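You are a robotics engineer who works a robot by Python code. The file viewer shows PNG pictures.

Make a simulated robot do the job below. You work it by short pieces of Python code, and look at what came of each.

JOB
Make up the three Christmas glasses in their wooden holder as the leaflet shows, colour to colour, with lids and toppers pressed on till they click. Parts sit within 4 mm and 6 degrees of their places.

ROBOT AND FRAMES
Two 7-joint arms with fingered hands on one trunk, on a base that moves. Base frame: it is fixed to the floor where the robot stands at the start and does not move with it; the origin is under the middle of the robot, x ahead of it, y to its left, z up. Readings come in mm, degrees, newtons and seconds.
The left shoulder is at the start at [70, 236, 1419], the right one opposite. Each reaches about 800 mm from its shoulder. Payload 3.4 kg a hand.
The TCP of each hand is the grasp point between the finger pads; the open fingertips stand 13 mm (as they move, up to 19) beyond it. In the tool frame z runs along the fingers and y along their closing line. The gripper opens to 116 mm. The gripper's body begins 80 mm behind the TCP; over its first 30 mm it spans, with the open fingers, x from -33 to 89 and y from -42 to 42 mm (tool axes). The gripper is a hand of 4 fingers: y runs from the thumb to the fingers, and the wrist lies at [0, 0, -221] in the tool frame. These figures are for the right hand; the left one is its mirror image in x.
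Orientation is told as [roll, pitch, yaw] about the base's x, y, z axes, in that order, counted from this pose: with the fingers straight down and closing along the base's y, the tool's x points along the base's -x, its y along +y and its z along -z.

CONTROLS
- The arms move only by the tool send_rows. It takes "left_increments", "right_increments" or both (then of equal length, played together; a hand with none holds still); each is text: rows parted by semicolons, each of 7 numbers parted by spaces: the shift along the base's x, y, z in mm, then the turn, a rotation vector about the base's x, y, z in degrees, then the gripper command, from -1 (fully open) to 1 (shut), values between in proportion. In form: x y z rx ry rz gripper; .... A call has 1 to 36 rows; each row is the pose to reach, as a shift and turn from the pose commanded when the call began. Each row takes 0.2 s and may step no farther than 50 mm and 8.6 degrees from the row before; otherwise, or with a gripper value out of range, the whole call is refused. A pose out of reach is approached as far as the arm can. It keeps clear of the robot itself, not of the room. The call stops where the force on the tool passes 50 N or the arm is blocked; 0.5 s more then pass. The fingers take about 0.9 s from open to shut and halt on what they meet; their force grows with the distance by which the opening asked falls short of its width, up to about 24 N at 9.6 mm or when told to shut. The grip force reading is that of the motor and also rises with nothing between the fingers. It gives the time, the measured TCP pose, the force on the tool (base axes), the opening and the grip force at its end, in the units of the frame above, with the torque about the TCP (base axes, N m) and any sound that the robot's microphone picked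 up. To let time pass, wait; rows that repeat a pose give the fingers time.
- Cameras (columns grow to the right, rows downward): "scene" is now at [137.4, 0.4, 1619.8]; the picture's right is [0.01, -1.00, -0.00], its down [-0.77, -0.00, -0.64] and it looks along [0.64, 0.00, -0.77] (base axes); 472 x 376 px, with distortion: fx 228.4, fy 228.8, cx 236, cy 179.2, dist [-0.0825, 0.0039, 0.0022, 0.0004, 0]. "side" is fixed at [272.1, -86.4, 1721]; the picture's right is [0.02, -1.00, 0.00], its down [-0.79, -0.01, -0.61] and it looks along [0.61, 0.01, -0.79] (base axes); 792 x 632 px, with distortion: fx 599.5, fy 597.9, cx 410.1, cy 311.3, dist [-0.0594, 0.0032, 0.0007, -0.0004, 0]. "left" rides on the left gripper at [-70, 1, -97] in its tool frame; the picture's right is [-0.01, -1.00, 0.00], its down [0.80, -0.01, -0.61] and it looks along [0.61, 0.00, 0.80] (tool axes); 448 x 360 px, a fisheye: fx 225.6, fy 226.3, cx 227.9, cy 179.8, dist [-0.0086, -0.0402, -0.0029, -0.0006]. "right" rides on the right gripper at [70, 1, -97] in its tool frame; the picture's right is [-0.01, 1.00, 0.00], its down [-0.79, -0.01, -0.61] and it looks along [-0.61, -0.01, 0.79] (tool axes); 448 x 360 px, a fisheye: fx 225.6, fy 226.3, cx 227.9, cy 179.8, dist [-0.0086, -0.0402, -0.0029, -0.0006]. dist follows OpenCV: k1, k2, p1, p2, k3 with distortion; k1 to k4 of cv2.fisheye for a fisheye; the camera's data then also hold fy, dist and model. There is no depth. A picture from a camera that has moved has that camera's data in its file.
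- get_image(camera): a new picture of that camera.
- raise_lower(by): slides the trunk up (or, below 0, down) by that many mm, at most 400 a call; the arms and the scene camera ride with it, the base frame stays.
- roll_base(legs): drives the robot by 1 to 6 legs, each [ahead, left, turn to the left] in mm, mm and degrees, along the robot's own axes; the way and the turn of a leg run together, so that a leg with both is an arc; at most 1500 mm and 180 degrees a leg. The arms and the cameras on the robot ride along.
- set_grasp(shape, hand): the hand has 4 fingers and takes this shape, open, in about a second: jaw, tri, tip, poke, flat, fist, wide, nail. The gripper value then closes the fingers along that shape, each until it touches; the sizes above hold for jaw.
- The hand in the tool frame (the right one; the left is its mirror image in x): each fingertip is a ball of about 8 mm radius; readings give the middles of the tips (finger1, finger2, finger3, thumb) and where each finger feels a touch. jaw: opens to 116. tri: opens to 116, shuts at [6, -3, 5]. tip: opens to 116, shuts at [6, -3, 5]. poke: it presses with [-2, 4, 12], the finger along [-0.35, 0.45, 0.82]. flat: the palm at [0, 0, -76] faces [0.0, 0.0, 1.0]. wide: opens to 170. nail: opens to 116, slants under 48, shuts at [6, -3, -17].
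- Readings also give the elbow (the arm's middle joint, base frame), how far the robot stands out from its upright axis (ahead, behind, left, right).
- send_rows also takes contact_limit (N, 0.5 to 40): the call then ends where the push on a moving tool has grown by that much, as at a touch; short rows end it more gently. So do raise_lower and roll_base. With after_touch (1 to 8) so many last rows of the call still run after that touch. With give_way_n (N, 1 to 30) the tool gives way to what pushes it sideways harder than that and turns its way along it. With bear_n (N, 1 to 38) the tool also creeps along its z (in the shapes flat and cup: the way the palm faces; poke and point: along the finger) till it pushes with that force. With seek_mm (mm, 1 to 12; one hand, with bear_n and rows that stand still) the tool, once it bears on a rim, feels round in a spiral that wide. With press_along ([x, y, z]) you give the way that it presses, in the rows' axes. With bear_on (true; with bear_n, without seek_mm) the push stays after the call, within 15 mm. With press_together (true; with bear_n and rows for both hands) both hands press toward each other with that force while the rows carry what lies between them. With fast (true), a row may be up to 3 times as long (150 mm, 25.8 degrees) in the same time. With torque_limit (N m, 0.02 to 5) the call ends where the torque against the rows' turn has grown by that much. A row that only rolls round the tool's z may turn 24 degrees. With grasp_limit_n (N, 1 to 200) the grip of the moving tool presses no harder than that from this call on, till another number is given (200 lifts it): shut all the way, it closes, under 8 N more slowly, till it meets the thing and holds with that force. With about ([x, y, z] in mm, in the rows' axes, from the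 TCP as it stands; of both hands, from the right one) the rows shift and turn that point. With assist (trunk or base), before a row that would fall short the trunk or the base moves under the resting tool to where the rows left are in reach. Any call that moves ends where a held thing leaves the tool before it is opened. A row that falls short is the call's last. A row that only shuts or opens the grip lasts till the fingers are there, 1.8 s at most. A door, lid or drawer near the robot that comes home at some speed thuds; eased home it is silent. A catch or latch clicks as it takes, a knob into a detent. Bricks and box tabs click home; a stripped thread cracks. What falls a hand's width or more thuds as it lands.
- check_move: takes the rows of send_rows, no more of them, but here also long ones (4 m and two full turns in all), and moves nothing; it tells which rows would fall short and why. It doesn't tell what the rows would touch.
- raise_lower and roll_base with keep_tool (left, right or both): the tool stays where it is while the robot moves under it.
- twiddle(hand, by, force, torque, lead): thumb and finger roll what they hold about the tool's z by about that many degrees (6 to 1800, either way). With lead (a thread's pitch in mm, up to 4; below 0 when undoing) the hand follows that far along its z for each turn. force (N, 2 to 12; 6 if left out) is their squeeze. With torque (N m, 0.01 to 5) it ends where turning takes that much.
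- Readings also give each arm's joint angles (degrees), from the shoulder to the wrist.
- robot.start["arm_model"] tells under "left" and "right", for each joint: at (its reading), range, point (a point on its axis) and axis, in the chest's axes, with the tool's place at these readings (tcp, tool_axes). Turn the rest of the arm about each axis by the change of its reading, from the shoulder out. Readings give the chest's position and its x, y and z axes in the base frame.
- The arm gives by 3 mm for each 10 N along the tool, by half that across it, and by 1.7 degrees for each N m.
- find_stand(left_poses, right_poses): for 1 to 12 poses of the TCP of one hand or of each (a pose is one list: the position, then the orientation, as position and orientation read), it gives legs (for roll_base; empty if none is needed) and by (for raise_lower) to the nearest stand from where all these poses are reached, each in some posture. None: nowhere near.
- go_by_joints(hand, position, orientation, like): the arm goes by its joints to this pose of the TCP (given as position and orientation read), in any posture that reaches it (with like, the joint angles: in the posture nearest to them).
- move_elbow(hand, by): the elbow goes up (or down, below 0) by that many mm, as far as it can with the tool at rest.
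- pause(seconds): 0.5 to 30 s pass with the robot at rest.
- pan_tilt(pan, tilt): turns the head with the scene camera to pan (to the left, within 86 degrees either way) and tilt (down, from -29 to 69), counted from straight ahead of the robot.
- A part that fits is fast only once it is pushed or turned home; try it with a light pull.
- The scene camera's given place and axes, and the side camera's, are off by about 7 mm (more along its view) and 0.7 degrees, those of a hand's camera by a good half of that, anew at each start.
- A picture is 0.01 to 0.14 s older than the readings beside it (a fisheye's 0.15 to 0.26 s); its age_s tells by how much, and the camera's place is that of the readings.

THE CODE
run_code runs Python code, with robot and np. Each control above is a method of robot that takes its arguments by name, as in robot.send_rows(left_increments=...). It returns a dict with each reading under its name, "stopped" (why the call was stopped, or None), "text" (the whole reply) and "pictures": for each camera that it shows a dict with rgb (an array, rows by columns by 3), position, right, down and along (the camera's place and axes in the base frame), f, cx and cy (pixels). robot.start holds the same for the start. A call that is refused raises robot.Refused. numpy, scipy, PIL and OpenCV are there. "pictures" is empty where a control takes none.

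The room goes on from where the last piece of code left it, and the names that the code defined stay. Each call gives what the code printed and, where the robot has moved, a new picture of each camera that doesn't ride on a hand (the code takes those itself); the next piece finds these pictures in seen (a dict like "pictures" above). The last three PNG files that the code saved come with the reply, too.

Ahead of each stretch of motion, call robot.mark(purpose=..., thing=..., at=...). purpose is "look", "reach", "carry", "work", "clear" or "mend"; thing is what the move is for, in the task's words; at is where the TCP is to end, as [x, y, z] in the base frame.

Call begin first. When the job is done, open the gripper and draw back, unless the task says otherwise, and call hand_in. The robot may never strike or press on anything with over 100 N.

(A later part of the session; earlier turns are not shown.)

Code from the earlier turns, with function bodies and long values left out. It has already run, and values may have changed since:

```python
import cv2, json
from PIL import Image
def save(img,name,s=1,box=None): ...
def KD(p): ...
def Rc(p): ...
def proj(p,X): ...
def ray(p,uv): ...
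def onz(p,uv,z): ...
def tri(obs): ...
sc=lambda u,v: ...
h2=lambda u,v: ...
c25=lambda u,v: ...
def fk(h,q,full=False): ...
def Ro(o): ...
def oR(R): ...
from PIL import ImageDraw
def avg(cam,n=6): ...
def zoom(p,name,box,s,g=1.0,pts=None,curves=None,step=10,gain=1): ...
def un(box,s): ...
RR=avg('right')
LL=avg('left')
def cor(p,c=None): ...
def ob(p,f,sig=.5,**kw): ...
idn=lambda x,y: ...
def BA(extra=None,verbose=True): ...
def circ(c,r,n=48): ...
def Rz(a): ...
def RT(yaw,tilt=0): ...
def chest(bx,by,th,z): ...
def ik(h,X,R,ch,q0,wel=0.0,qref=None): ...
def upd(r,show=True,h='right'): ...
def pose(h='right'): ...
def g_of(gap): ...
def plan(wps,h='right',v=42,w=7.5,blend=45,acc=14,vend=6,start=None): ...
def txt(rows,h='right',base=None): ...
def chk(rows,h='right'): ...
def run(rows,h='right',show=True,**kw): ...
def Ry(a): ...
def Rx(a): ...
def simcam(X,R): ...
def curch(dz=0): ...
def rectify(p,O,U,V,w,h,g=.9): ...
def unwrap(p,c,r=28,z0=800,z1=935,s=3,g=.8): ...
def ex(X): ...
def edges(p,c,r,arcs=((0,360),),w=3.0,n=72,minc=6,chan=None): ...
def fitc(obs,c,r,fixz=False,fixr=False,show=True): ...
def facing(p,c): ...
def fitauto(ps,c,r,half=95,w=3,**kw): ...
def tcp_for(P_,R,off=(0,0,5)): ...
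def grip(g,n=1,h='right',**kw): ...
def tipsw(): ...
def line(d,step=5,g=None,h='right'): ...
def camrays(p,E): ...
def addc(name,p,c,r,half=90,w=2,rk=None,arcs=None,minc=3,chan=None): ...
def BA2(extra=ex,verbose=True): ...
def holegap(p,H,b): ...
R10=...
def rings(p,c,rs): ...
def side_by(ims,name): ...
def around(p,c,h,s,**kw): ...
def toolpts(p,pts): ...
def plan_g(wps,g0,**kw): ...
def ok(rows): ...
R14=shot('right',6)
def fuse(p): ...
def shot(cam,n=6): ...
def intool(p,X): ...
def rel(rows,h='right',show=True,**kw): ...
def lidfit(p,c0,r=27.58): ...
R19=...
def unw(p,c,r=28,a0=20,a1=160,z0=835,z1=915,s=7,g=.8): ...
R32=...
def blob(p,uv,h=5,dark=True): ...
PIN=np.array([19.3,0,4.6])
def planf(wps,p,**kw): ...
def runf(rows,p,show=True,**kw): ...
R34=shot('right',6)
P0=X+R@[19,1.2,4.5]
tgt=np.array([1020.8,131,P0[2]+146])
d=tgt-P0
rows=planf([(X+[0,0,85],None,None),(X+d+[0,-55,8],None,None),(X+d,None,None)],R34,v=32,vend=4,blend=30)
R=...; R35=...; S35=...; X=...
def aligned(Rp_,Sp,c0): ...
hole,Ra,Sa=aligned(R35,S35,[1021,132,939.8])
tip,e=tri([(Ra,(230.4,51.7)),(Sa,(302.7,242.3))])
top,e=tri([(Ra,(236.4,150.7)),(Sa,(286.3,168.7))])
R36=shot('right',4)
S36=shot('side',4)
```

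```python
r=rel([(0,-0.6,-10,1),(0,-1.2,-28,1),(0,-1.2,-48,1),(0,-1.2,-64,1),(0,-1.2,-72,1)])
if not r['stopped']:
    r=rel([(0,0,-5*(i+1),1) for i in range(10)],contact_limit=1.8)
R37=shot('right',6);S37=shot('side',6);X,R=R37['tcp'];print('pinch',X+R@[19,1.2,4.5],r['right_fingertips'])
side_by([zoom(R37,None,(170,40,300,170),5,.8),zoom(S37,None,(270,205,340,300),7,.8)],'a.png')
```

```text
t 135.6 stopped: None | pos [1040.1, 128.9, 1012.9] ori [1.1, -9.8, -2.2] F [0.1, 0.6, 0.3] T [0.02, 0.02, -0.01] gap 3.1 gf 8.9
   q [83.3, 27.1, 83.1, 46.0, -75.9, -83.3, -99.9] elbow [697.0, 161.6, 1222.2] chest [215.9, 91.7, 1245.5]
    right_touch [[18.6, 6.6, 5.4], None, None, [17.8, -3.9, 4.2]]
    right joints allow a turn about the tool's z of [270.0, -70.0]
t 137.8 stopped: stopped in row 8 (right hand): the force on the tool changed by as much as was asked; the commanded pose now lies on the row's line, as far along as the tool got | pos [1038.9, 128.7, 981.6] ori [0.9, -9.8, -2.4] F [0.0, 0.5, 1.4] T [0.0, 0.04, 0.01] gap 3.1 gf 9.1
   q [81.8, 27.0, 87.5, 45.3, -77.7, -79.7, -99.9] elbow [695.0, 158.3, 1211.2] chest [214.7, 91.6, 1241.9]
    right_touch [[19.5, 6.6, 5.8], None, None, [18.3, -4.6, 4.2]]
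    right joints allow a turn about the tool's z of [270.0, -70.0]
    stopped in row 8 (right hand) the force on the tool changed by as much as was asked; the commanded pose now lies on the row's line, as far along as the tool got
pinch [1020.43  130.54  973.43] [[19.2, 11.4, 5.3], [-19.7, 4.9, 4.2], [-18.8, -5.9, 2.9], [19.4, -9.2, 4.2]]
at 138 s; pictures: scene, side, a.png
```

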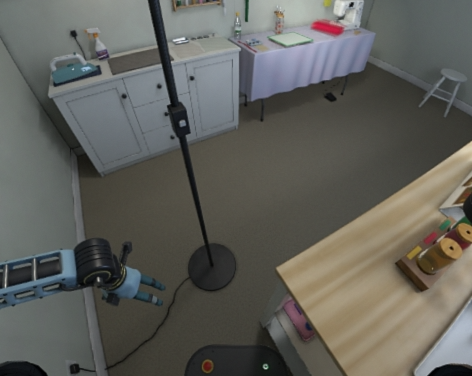

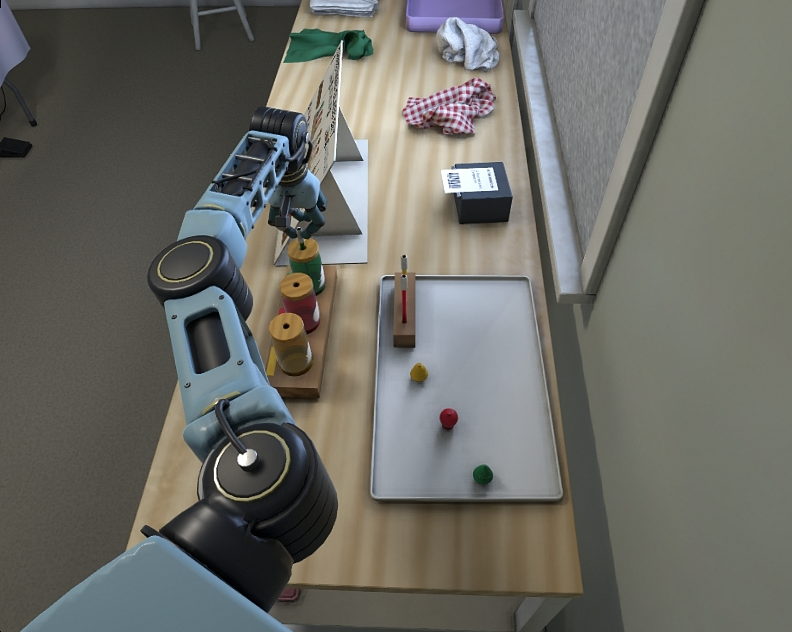

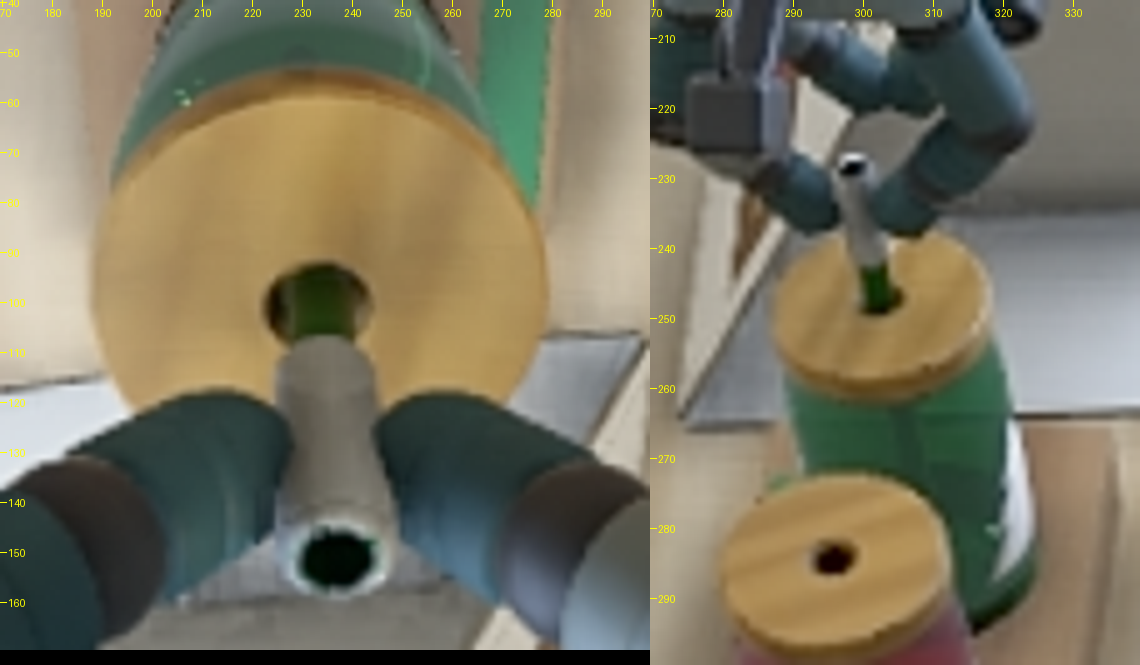

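```python
Rs_=RT(-2,10);X,R=R37['tcp']
SY=np.array([975.9,-52.7,970.]);Xs=tcp_for([SY[0],SY[1],958],Rs_,PIN)
rows=plan_g([(X+[0,0,48],None,None),(Xs+[0,15,62],Rs_,None),(Xs+[0,0,32],None,None)],g_of(28),start=R37['tcp'],blend=25)
for X_,R_,g in rows: print(X_.round(),end=' ')
if ok(rows):
    robot.mark(purpose='clear',thing='green straw',at=(X+[0,0,48]).round().tolist())
    r=grip(g_of(28))
    robot.mark(purpose='reach',thing='yellow straw',at=Xs.round().tolist())
    r=runf(rows,R37);R38=shot('right',6);S38=shot('side',4)
    uv=blob(R38,proj(cor(R38),SY)[0],8);uv=blob(R38,uv,7);sy=onz(cor(R38),uv,970);print(uv,sy,R38['tcp'][0]+R38['tcp'][1]@PIN)
    zoom(R38,'r.png',(0,0,448,360),2,.8,step=20,pts=uv)
```

```text
[1038.  129.  993.] [1038.  126. 1018.] [1029.   93. 1029.] [1019.   54. 1029.] [1008.   15. 1028.] [1000.  -17. 1028.] [ 995.  -40. 1021.] [ 994.  -49. 1007.] [994. -53. 998.] 9 every row is in reach
t 139.1 stopped: None | pos [1038.9, 128.7, 981.2] ori [1.0, -9.8, -2.3] F [0.0, -0.1, -0.4] T [0.02, -0.03, 0.0] gap 28.9 gf 0.1
   q [81.8, 27.0, 87.6, 45.4, -77.6, -79.6, -99.9] elbow [695.0, 158.3, 1211.2] chest [214.7, 91.6, 1242.0]
    right_mean force [0.05, 0.19, 0.84]
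    right joints allow a turn about the tool's z of [270.0, -70.0]
t 141.5 stopped: None | pos [994.8, -53.5, 998.6] ori [0.4, -10.1, -2.0] F [0.6, -0.1, 0.6] T [-0.01, 0.01, 0.0] gap 29.1 gf 0.0
   q [82.9, 34.3, 90.3, 68.4, -76.3, -83.8, -130.6] elbow [710.2, 128.5, 1216.4] chest [213.1, 91.3, 1239.4]
    right joints allow a turn about the tool's z of [300.0, -40.0]
[231.38 107.75] [975.4  -53.27 970.  ] [976.82 -53.25 990.3 ]
at 141 s; pictures: scene, side, r.png
```

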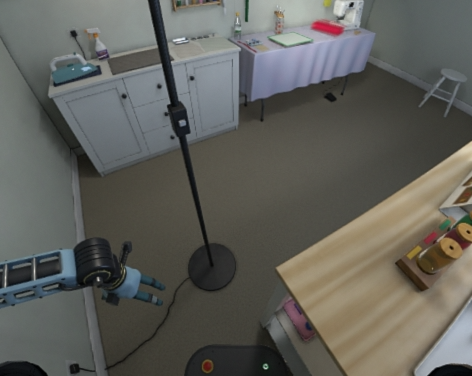

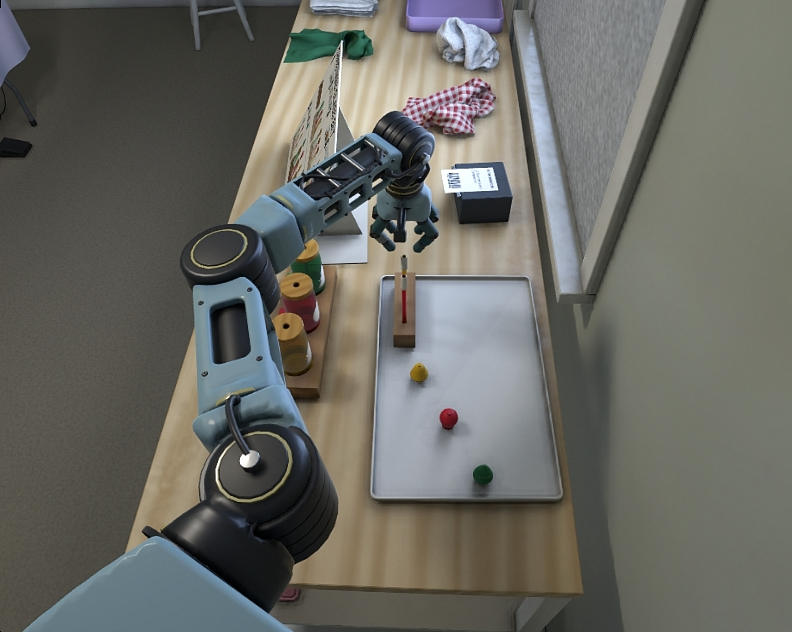

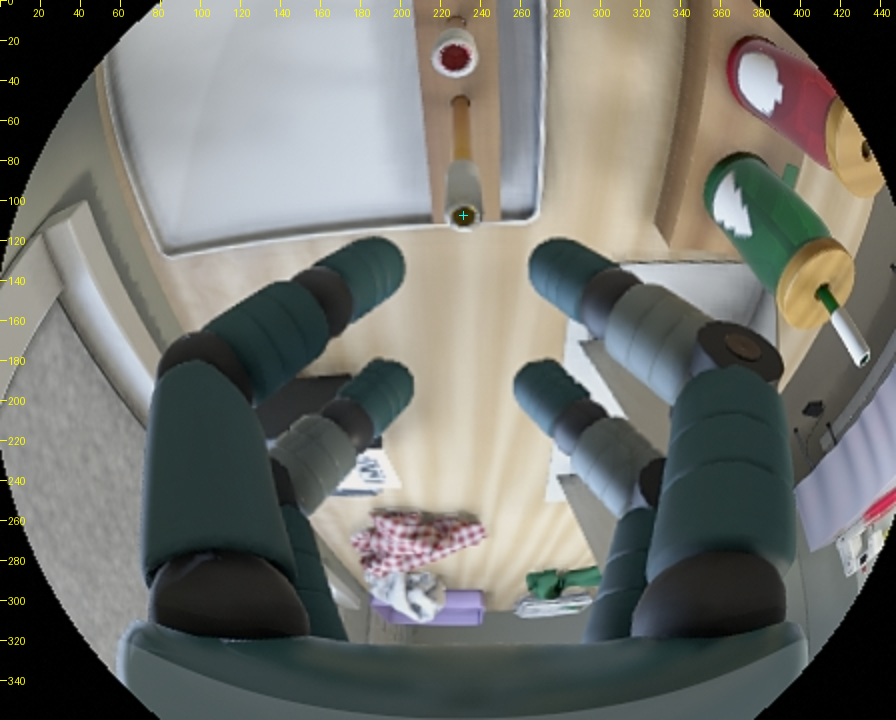

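```python
def pick_straw(p,s):
    X,R=p['tcp'];d=np.array([s[0],s[1]-0.8,958])-(X+R@PIN)
    r=rel([(d[0]*min(1,f*1.6),d[1]*min(1,f*1.6),d[2]*f,g_of(g)) for f,g in((.3,28),(.65,26),(.9,24),(1,22))]+[(*d,1)],grasp_limit_n=9)
    q=shot('right',4);print(r['right_fingertips']);return r,q
def carry_straw(p,H,name):
    X,R=p['tcp'];P0=X+R@[19,1.2,4.5];d=np.array([H[0],H[1],P0[2]+144])-P0;u=d*[1,1,0];u/=np.linalg.norm(u)
    rows=planf([(X+[0,0,85],None,None),(X+d-55*u+[0,0,9],None,None),(X+d,None,None)],p,v=34,vend=4,blend=30)
    for X_,R_,g in rows: print((X_-X+[P0[0],P0[1],807]).round(),end=' ')
    assert ok(rows)
    robot.mark(purpose='carry',thing=name,at=(X+d-[0,0,128]).round().tolist())
    r=runf(rows,p);a=shot('right',8);b=shot('side',8);X,R=a['tcp'];P1=X+R@[19,1.2,4.5];print('pinch',P1,r['right_fingertips'])
    pts=[P1,P1-[0,0,150],[H[0],H[1],939.8]];u=proj(cor(b),pts[2])[0].round()
    zoom(a,'r.png',(195,15,270,165),8,.8,step=5);box=(int(u[0])-40,int(u[1])-95,int(u[0])+30,int(u[1])+22);zoom(b,'s.png',box,9,.8,step=5)
    return a,b
r,R39=pick_straw(R38,sy)
assert r['right_touch'][0] and r['right_touch'][3]
R40,S40=carry_straw(R39,[845.8,134],'yellow straw')
```

```text
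t 143.7 stopped: None | pos [993.3, -54.0, 965.1] ori [0.4, -10.1, -2.0] F [0.1, 1.2, -0.9] T [-0.01, 0.0, -0.01] gap 3.2 gf 4.7
   q [79.3, 34.0, 94.4, 67.9, -74.3, -80.6, -130.8] elbow [708.1, 123.2, 1198.5] chest [213.2, 91.3, 1239.4]
    right_touch [[17.9, 6.8, 4.4], None, None, [16.6, -4.0, 5.0]]
    right joints allow a turn about the tool's z of [300.0, -40.0]
[[18.6, 13.3, 5.0], [-19.1, 5.9, 5.3], [-19.1, -6.9, 5.2], [19.2, -9.4, 5.5]]
[975. -52. 820.] [975. -52. 846.] [974. -50. 879.] [961. -32. 902.] [944.  -7. 914.] [926.  19. 926.] [908.  44. 939.] [891.  70. 951.] [873.  95. 957.] [859. 115. 955.] [850. 128. 952.] [846. 134. 951.] 12 every row is in reach
t 147.3 stopped: None | pos [864.5, 132.6, 1108.7] ori [0.3, -10.1, -2.0] F [0.0, 0.0, 0.3] T [0.0, 0.01, -0.01] gap 2.5 gf 9.2
   q [86.5, -8.7, 71.9, 106.1, -85.4, -99.6, -123.3] elbow [576.4, 280.4, 1234.8] chest [213.7, 93.2, 1242.1]
    right_touch [[16.3, 7.4, 6.1], None, None, [16.2, -4.6, 4.8]]
    right joints allow a turn about the tool's z of [290.0, -50.0]
pinch [ 846.19  134.1  1100.6 ] [[19.8, 11.7, 5.6], [-19.6, 5.0, 4.2], [-19.1, -5.8, 4.5], [19.2, -9.2, 3.7]]
at 147 s; pictures: scene, side, r.png, s.png
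```

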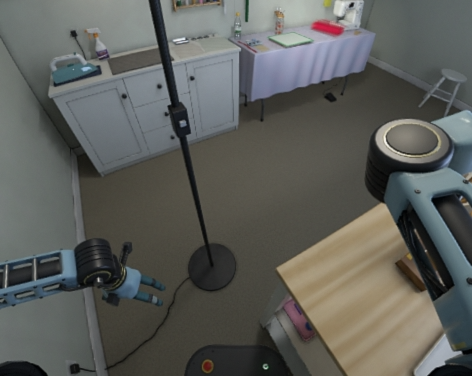

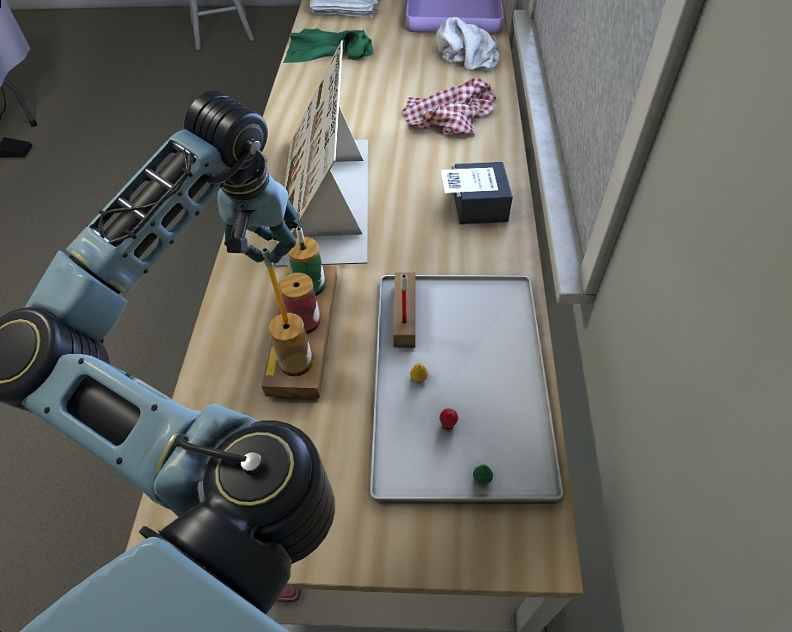

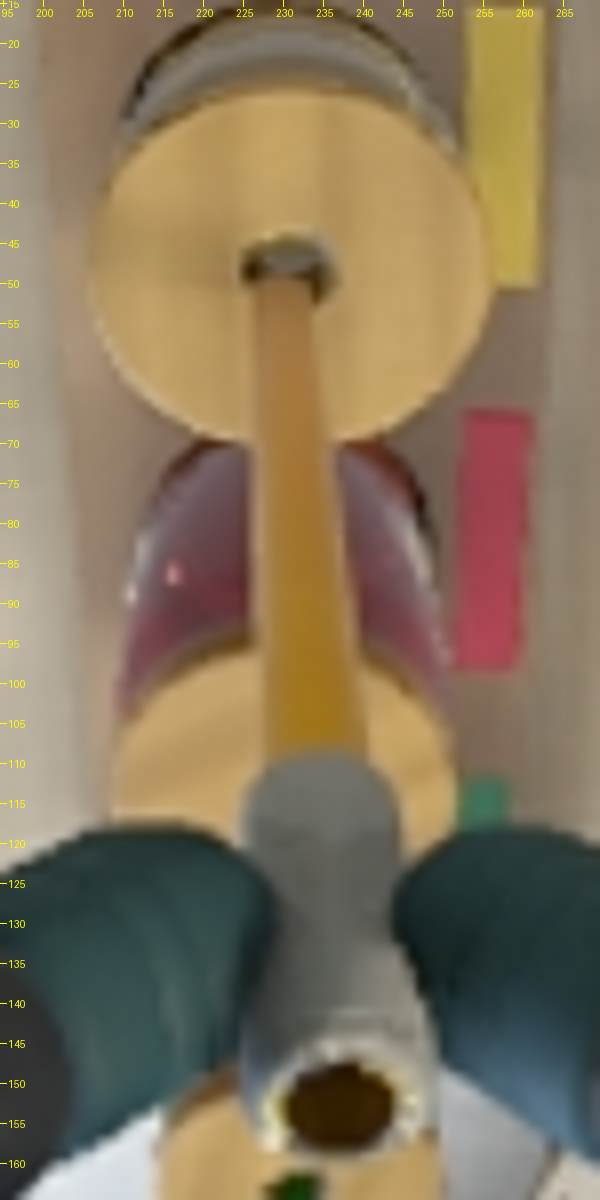

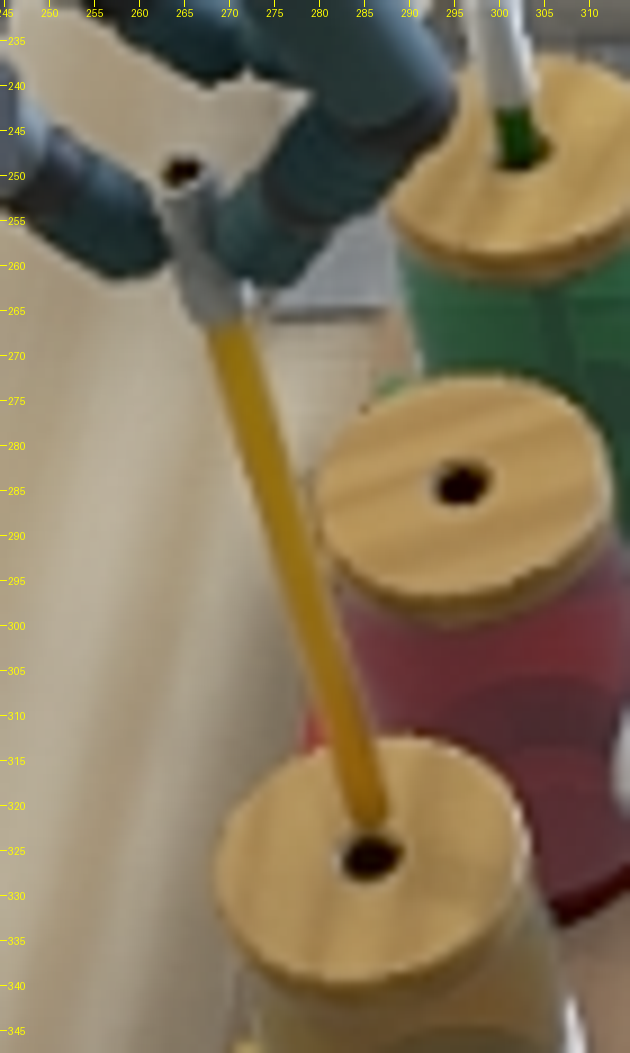

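```python
def straw_offset(a,b,H,tipR,tipS,topR):
    hole,Ra,Sa=aligned(a,b,[H[0],H[1],939.8])
    tip,e=tri([(Ra,tipR),(Sa,tipS)]);X,R=a['tcp'];top=onz(Ra,topR,(X+R@PIN)[2]+13)
    print('tip',tip,e,'top',top,'hole-tip',hole-tip,'lean deg',np.degrees((top-tip)[:2]/160));return hole,tip,top
hole,tip,top=straw_offset(R40,S40,[845.8,134],(229.8,52.2),(285.3,320.7),(237,153))
hole0,tip0,top0=straw_offset(R35,S35,[1021,132],(230.4,51.7),(302.7,242.3),(236.4,150.7))
```

```text
c [846.  133.5 939.8] r 27.58 n 68 med 0.22
c [846.4 133.4 939.8] r 27.58 n 38 med 0.09
tip [846.9 132.6 951.9] [[-0.1, 0.0], [-0.0, 0.0]] top [ 848.57  134.87 1113.45] hole-tip [ -0.93   0.94 -12.1 ] lean deg [0.6  0.81]
c [1020.8  133.4  939.8] r 27.58 n 70 med 0.25
c [1021.5  130.1  939.8] r 27.58 n 39 med 0.12
tip [1020.8  130.5  953.4] [[0.6, -0.3], [0.4, -0.1]] top [1022.17  132.15 1116.13] hole-tip [  0.04   2.87 -13.6 ] lean deg [0.49 0.59]
at 147 s; pictures: none, as the robot has not moved
```

```python
def insert_straw(dx,dy,rx,ry,ztip):
    r=rel([(dx,dy,-3,rx,ry,0,1)]+[(dx,dy,-7-5*i,rx,ry,0,1) for i in range(4)],contact_limit=2)
    a=shot('right',3);b=shot('side',3)
    if not r['stopped']:
        print('top of straw in the picture',blob(a,(237,152),7))
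    return r,a,b
r,R41,S41=insert_straw(-1.8,-0.6,0.6,-0.4,tip[2])
side_by([zoom(R41,None,(190,10,280,170),5,.8),zoom(S41,None,(245,245,315,345),8,.8)],'a.png')
def lower_straw(dx,dy):
    X,R=pose();rem=(X+R@PIN)[2]-973.4
    r=rel([(dx*min(1,2*f),dy*min(1,2*f),-(rem-14)*f,1) for f in(.12,.33,.57,.79,.94,1)])
    if not r['stopped']: r=rel([(0,0,-5*(i+1),1) for i in range(6)],contact_limit=1.8)
    a=shot('right',6);b=shot('side',6);X,R=a['tcp'];print('pinch',X+R@[19,1.2,4.5],r['right_fingertips']);return r,a,b
```

```text
t 148.7 stopped: None | pos [862.6, 132.7, 1087.3] ori [0.7, -10.3, -2.0] F [-0.8, -0.9, -0.5] T [0.03, 0.02, -0.02] gap 2.5 gf 8.7
   q [84.4, -9.7, 74.0, 108.1, -82.7, -97.8, -123.7] elbow [571.6, 284.5, 1223.2] chest [213.8, 93.2, 1242.1]
    right_touch [[16.8, 6.5, 5.1], None, None, [17.6, -3.6, 4.8]]
    right joints allow a turn about the tool's z of [290.0, -50.0]
top of straw in the picture [236.96 153.02]
at 149 s; pictures: scene, side, a.png
```

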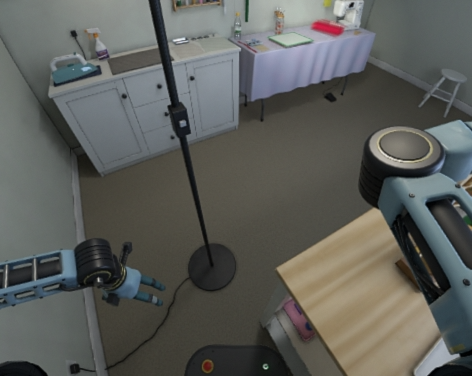

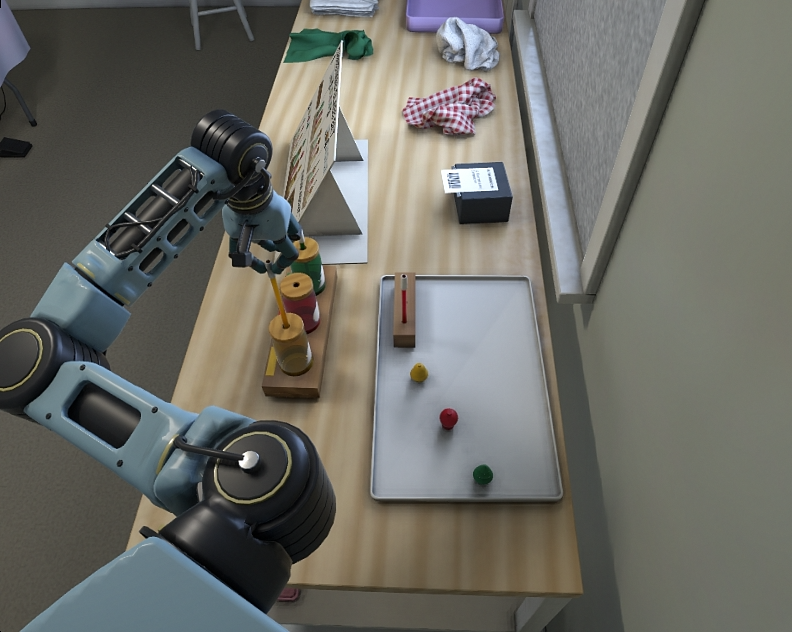

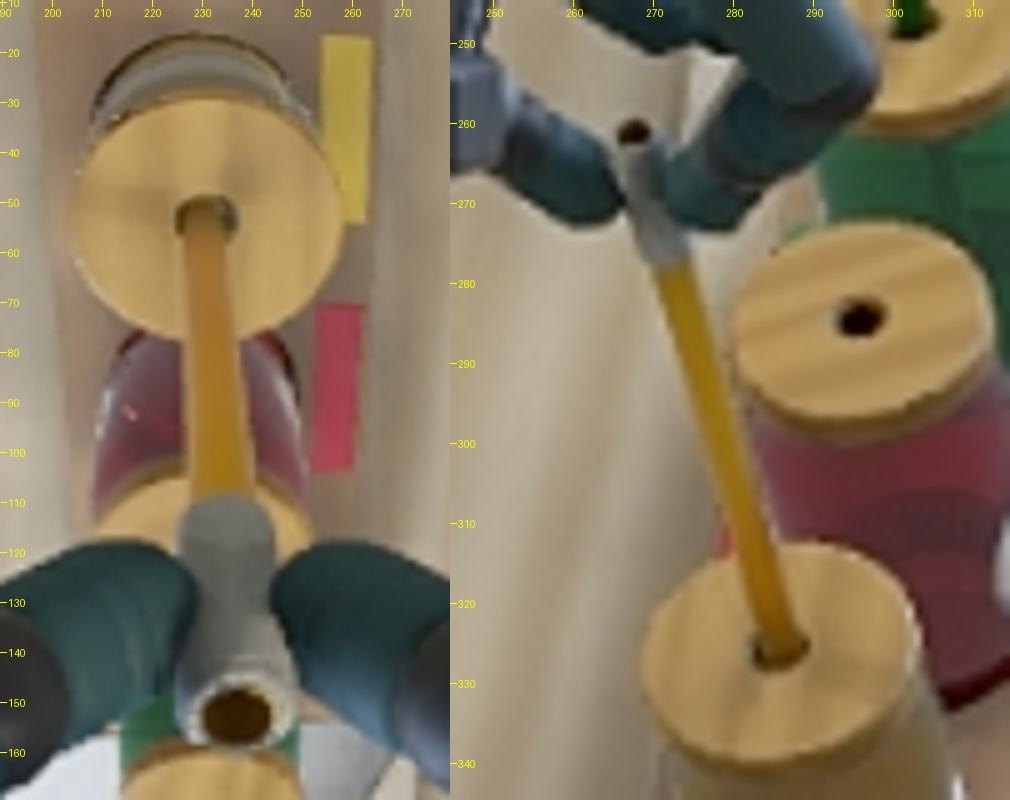

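```python
r,R42,S42=lower_straw(0,-0.3)
side_by([zoom(R42,None,(170,40,300,170),5,.8),zoom(S42,None,(250,285,320,380),7,.8)],'a.png')
```

```text
t 150.3 stopped: None | pos [863.0, 131.6, 995.3] ori [0.7, -10.3, -2.0] F [-1.0, -0.3, -0.4] T [0.01, 0.06, -0.01] gap 2.5 gf 9.0
   q [75.9, -11.9, 83.9, 109.2, -71.6, -89.1, -123.1] elbow [559.4, 280.1, 1183.2] chest [213.0, 92.8, 1243.8]
    right_touch [[17.8, 7.2, 4.6], None, None, [17.4, -5.0, 4.6]]
    right joints allow a turn about the tool's z of [290.0, -50.0]
t 151.8 stopped: stopped in row 5 (right hand): the force on the tool changed by as much as was asked; the commanded pose now lies on the row's line, as far along as the tool got | pos [862.3, 130.5, 981.9] ori [0.7, -10.3, -2.0] F [-0.3, -0.5, 0.3] T [-0.01, 0.0, 0.0] gap 2.5 gf 8.9
   q [74.6, -12.0, 85.1, 108.9, -70.0, -88.0, -122.8] elbow [557.0, 277.2, 1174.1] chest [213.4, 92.8, 1243.7]
    right_touch [[17.5, 6.9, 5.7], None, None, [17.1, -3.0, 4.7]]
    right joints allow a turn about the tool's z of [300.0, -70.0]
    stopped in row 5 (right hand) the force on the tool changed by as much as was asked; the commanded pose now lies on the row's line, as far along as the tool got
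pinch [844.38 132.57 973.73] [[19.8, 11.7, 5.6], [-19.6, 5.0, 4.2], [-19.1, -5.8, 4.5], [19.2, -9.2, 3.7]]
at 152 s; pictures: scene, side, a.png
```

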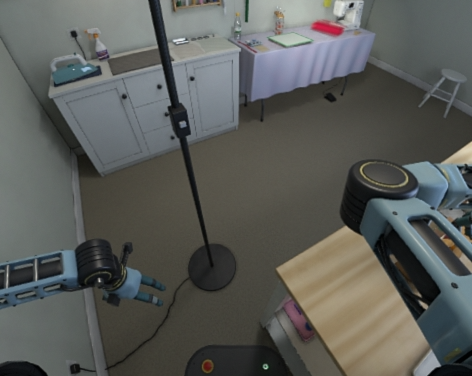

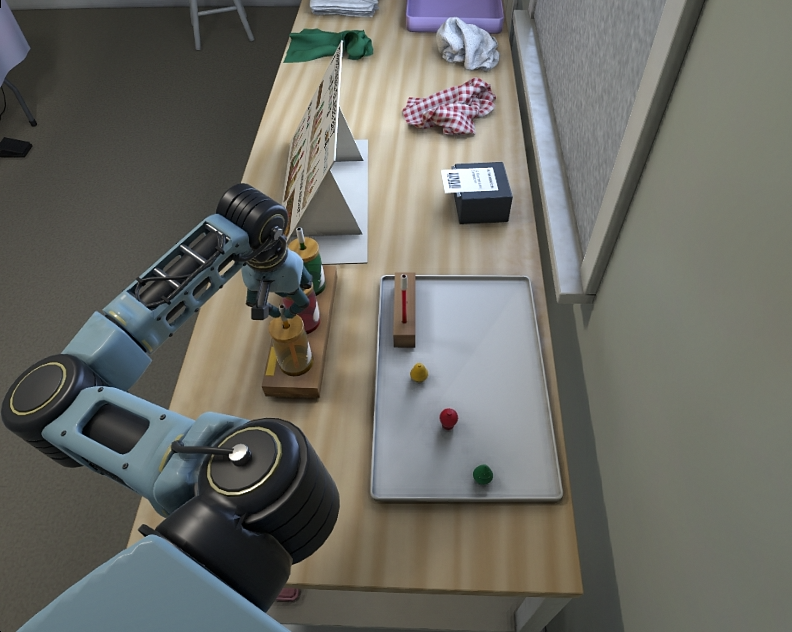

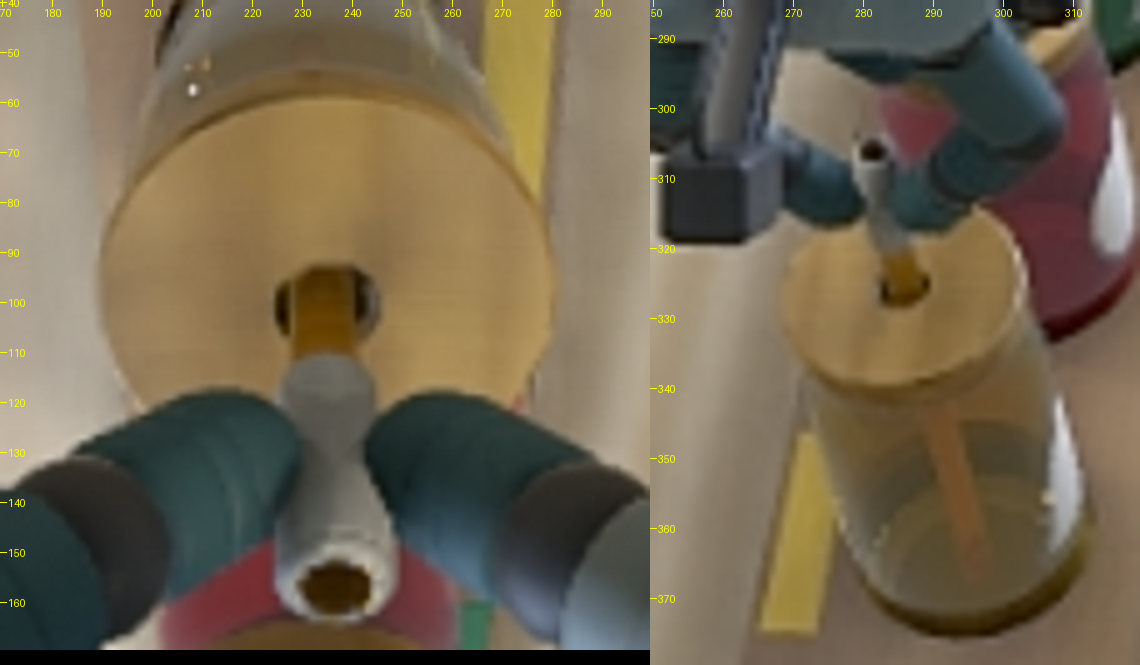

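```python
X,R=R42['tcp'];SR=np.array([931.2,-54.2,970.]);Xs=tcp_for([SR[0],SR[1],958],Rs_,PIN)
rows=plan_g([(X+[0,0,50],None,None),(Xs+[-8,15,62],Rs_,None),(Xs+[0,0,32],None,None)],g_of(28),start=R42['tcp'],blend=25)
assert ok(rows)
robot.mark(purpose='clear',thing='yellow straw',at=(X+[0,0,50]).round().tolist())
r=grip(g_of(28))
robot.mark(purpose='reach',thing='red straw',at=Xs.round().tolist())
r=runf(rows,R42);R43=shot('right',6)
uv=blob(R43,proj(cor(R43),SR)[0],8);uv=blob(R43,uv,7);sr=onz(cor(R43),uv,970);print(uv,sr,R43['tcp'][0]+R43['tcp'][1]@PIN)
zoom(R43,'a.png',(0,0,448,360),2,.8,step=20,pts=uv)
assert np.linalg.norm(sr-SR)<3
r,R44=pick_straw(R43,sr)
assert r['right_touch'][0] and r['right_touch'][3]
R45,S45=carry_straw(R44,[933.2,131],'red straw')
```

```text
10 every row is in reach
t 153.2 stopped: None | pos [862.1, 130.7, 981.7] ori [0.7, -10.3, -2.0] F [-0.5, -0.7, -0.6] T [0.02, -0.01, -0.02] gap 28.0 gf 0.0
   q [74.5, -12.1, 85.1, 108.9, -69.9, -88.0, -122.8] elbow [557.0, 277.2, 1174.1] chest [213.0, 92.7, 1243.8]
    right_mean force [0.02, -0.1, -0.01]
    right joints allow a turn about the tool's z of [300.0, -70.0]
t 156.0 stopped: None | pos [949.3, -53.7, 997.4] ori [0.1, -10.4, -1.8] F [0.0, -0.1, -0.3] T [-0.02, 0.01, -0.01] gap 28.0 gf 0.0
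   q [76.3, 26.4, 88.5, 84.9, -69.2, -89.6, -137.7] elbow [692.2, 158.8, 1189.3] chest [214.0, 92.2, 1241.4]
    right joints allow a turn about the tool's z of [310.0, -60.0]
[233.03 110.52] [930.92 -53.01 970.  ] [930.89 -53.77 989.56]
t 159.1 stopped: None | pos [950.1, -54.7, 966.5] ori [-0.1, -10.2, -1.8] F [0.4, -0.3, -0.3] T [0.0, 0.01, -0.01] gap 2.3 gf 5.9
   q [74.1, 25.9, 92.9, 83.7, -67.7, -85.6, -137.5] elbow [690.5, 158.8, 1178.8] chest [214.4, 91.6, 1244.8]
    right_touch [[20.5, 6.8, 4.6], None, None, [20.7, -3.5, 5.5]]
    right joints allow a turn about the tool's z of [310.0, -100.0]
[[18.5, 13.0, 5.2], [-18.5, 5.2, 3.3], [-19.4, -5.1, 4.1], [19.4, -9.1, 5.6]]
[932. -53. 819.] [932. -53. 845.] [932. -51. 877.] [932. -32. 903.] [932.  -3. 918.] [932.  26. 934.] [933.  55. 949.] [933.  85. 957.] [933. 108. 955.] [933. 123. 952.] [933. 131. 951.] 11 every row is in reach
t 161.9 stopped: None | pos [951.6, 129.2, 1111.1] ori [0.1, -10.5, -2.0] F [0.1, -0.4, -0.1] T [0.04, 0.03, 0.01] gap 2.3 gf 9.0
   q [85.6, 7.9, 70.3, 81.8, -77.7, -100.0, -114.1] elbow [641.2, 233.9, 1232.5] chest [214.8, 92.6, 1243.4]
    right_touch [[19.8, 7.2, 3.5], None, None, [19.5, -4.4, 4.4]]
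    right joints allow a turn about the tool's z of [280.0, -60.0]
pinch [ 933.68  130.96 1103.  ] [[19.5, 12.3, 5.7], [-18.5, 5.2, 3.3], [-18.6, -6.2, 3.5], [19.4, -9.1, 5.6]]
at 162 s; pictures: scene, side, a.png, r.png, s.png
```

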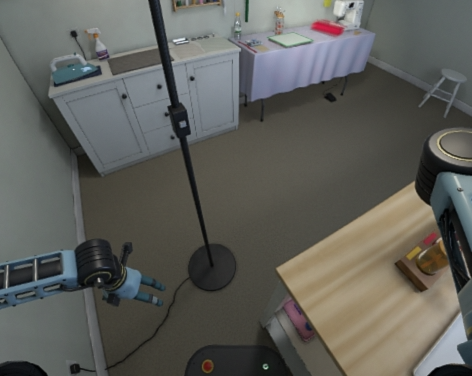

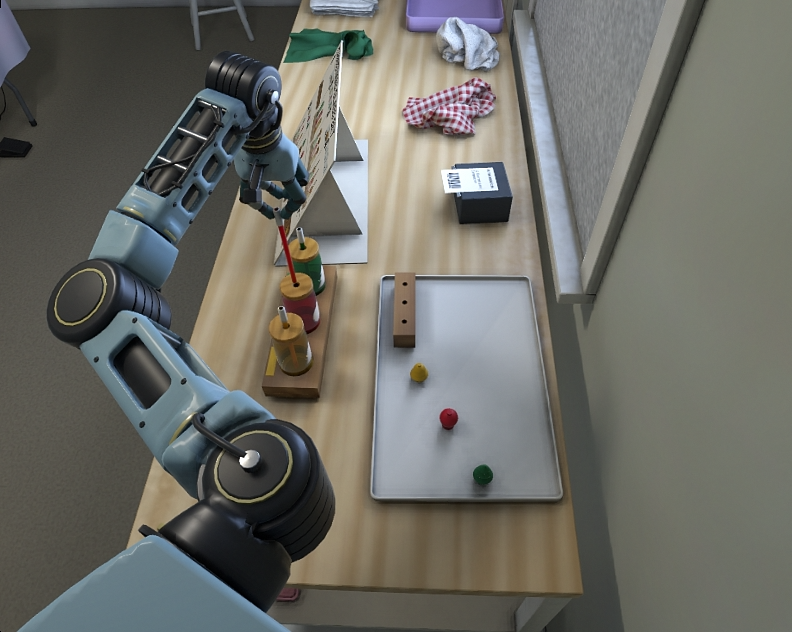

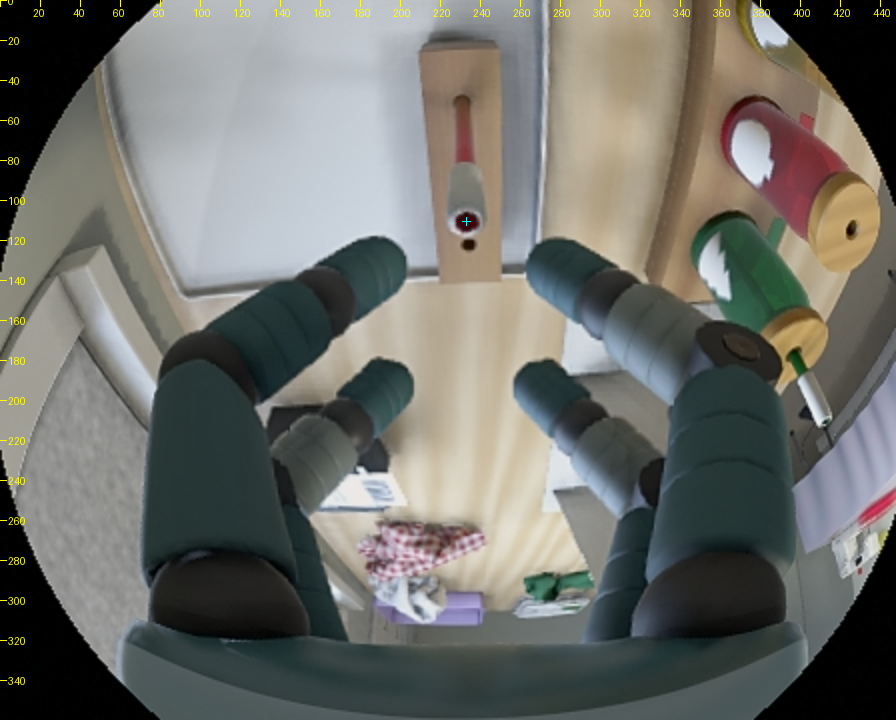

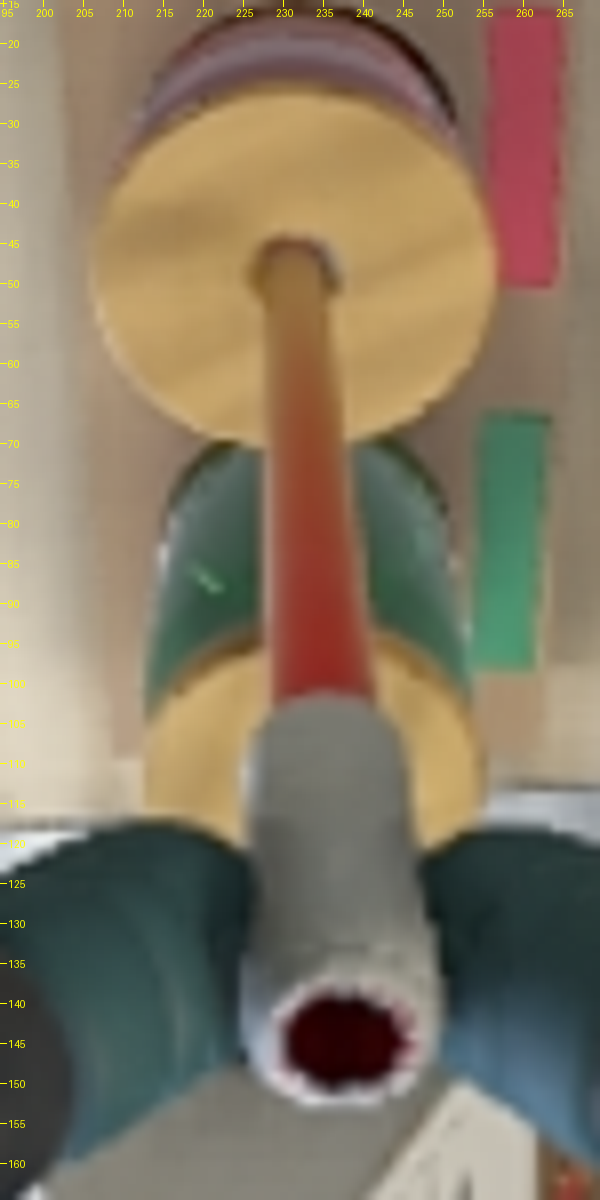

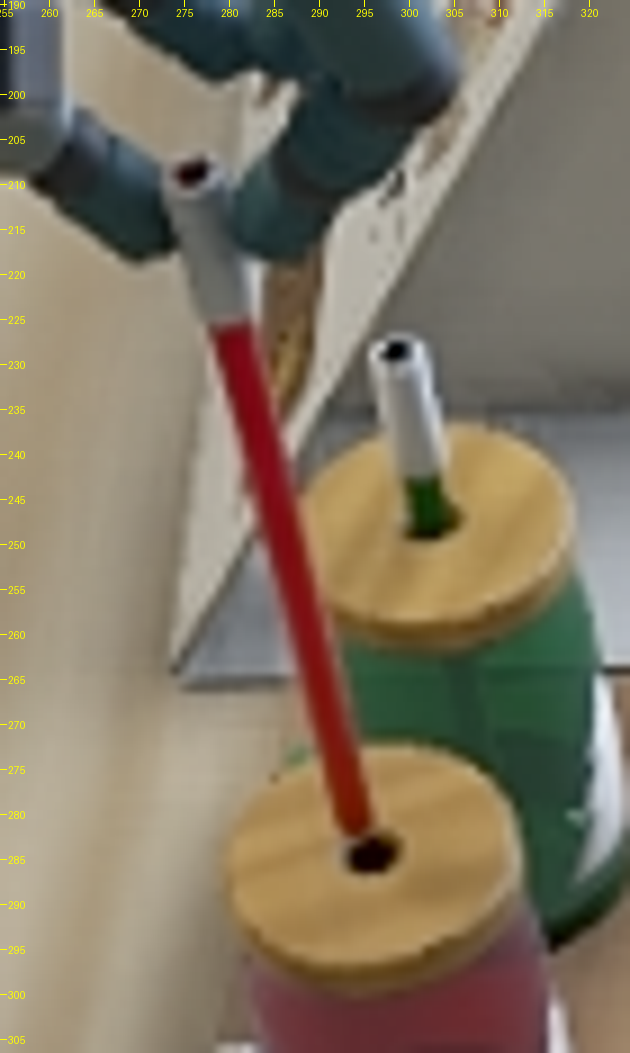

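```python
hole,tip,top=straw_offset(R45,S45,[933.2,131],(231.4,49.2),(294.0,281.2),(237.7,144.7))
```

```text
c [935.3 130.3 939.8] r 27.58 n 69 med 0.17
c [934.6 130.2 939.8] r 27.58 n 37 med 0.16
tip [932.6 130.8 951. ] [[0.2, -0.1], [0.1, -0.0]] top [ 931.31  132.14 1115.85] hole-tip [  2.73  -0.46 -11.2 ] lean deg [-0.46  0.48]
at 162 s; pictures: none, as the robot has not moved
```

```python
r,R46,S46=insert_straw(3.5,-1.5,0.4,0.4,tip[2])
side_by([zoom(R46,None,(190,10,280,170),5,.8),zoom(S46,None,(255,205,325,305),8,.8)],'a.png')
```

```text
t 163.4 stopped: None | pos [954.2, 127.9, 1088.8] ori [0.3, -9.9, -1.9] F [0.1, -0.3, 0.1] T [-0.01, -0.01, -0.02] gap 2.3 gf 9.6
   q [83.6, 8.2, 72.3, 81.6, -75.9, -98.4, -114.0] elbow [640.5, 234.1, 1222.4] chest [214.8, 92.5, 1243.4]
    right_touch [[19.9, 6.8, 4.8], None, None, [20.7, -3.6, 3.9]]
    right joints allow a turn about the tool's z of [280.0, -60.0]
top of straw in the picture [237.29 147.92]
at 163 s; pictures: scene, side, a.png
```

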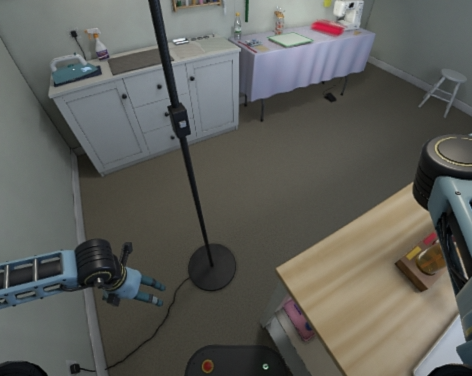

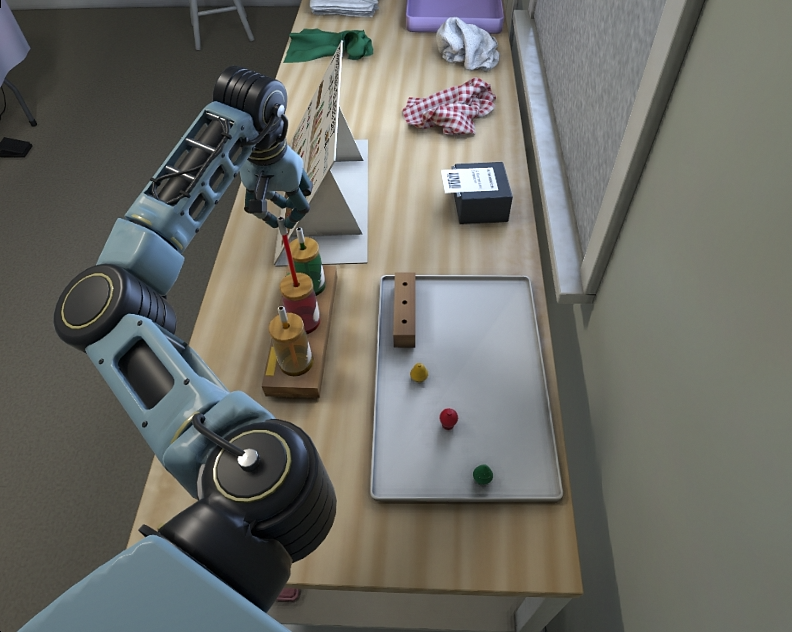

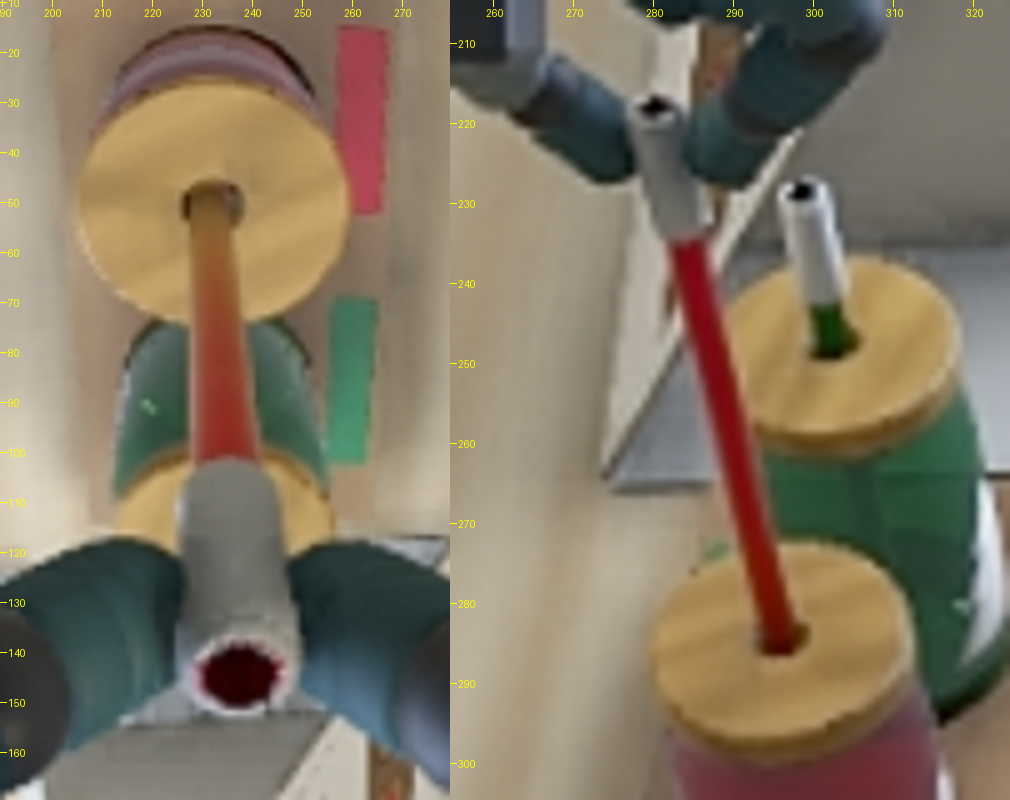

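```python
r,R47,S47=lower_straw(0.3,-0.2)
side_by([zoom(R47,None,(170,40,300,170),5,.8),zoom(S47,None,(260,245,330,340),7,.8)],'a.png')
TP=dict(g=np.array([652.5,-185.9,0]),r=np.array([745.3,-133.,0]),y=np.array([836.2,-82.8,0]))
def prof(p,c,s=8,g=.7):
    """re-project a picture onto the vertical plane through c that faces the camera"""
    pc=cor(p);d=np.array(c[:2])-pc['position'][:2];d/=np.linalg.norm(d);t=np.array([d[1],-d[0],0])
    xs=np.arange(-24,24,1/s);zs=np.arange(862,796,-1/s);A,Z=np.meshgrid(xs,zs)
    X=np.array([c[0],c[1],0])+A[...,None]*t+Z[...,None]*np.array([0,0,1.])
    m=proj(pc,X.reshape(-1,3)).reshape(*A.shape,2).astype(np.float32)
    im=cv2.remap(np.asarray(p['rgb'],np.float32),m[...,0],m[...,1],cv2.INTER_CUBIC)
    im=Image.fromarray((255*(np.clip(im,0,255)/255)**g).astype(np.uint8));dr=ImageDraw.Draw(im)
    for z in range(800,862,10): dr.line([0,(862-z)*s,8,(862-z)*s],fill='yellow');dr.text((10,(862-z)*s-5),str(z),fill='yellow')
    for x in range(-20,21,5): dr.line([(x+24)*s,0,(x+24)*s,8],fill='yellow')
    el=np.degrees(np.arctan2(pc['position'][2]-830,np.linalg.norm(np.array(c[:2])-pc['position'][:2])));dr.text((40,12),'el %.0f'%el,fill='yellow')
    return im
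side_by([prof(RR,TP['g']),prof(LL,TP['g']),prof(R10,TP['g'])],'b.png')
side_by([prof(R14,TP['r']),prof(R19,TP['y']),prof(RR,TP['y']),prof(R19,TP['r'])],'c.png')
```

```text
t 165.2 stopped: None | pos [954.0, 127.6, 996.2] ori [0.4, -9.9, -1.9] F [-0.5, 0.7, -0.6] T [0.01, 0.0, -0.01] gap 2.3 gf 9.3
   q [75.3, 5.9, 81.6, 82.7, -69.6, -88.7, -113.8] elbow [631.5, 232.1, 1183.3] chest [214.7, 92.5, 1245.4]
    right_touch [[19.8, 6.5, 4.7], None, None, [20.0, -4.6, 4.2]]
    right joints allow a turn about the tool's z of [280.0, -60.0]
t 166.6 stopped: stopped in row 5 (right hand): the force on the tool changed by as much as was asked; the commanded pose now lies on the row's line, as far along as the tool got | pos [955.3, 126.4, 980.7] ori [0.4, -9.9, -1.9] F [0.6, -0.2, -0.5] T [0.01, 0.0, 0.02] gap 2.9 gf 9.0
   q [73.9, 6.1, 82.6, 81.9, -68.4, -87.5, -113.5] elbow [631.6, 229.9, 1175.6] chest [215.3, 92.7, 1245.3]
    right_touch [[20.0, 6.8, 4.0], None, None, [20.1, -3.5, 4.1]]
    right joints allow a turn about the tool's z of [280.0, -60.0]
    stopped in row 5 (right hand) the force on the tool changed by as much as was asked; the commanded pose now lies on the row's line, as far along as the tool got
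pinch [937.66 128.82 973.31] [[19.4, 11.8, 3.6], [-18.5, 5.2, 3.3], [-18.6, -6.2, 3.5], [19.4, -7.7, 3.5]]
at 167 s; pictures: scene, side, a.png, b.png, c.png
```

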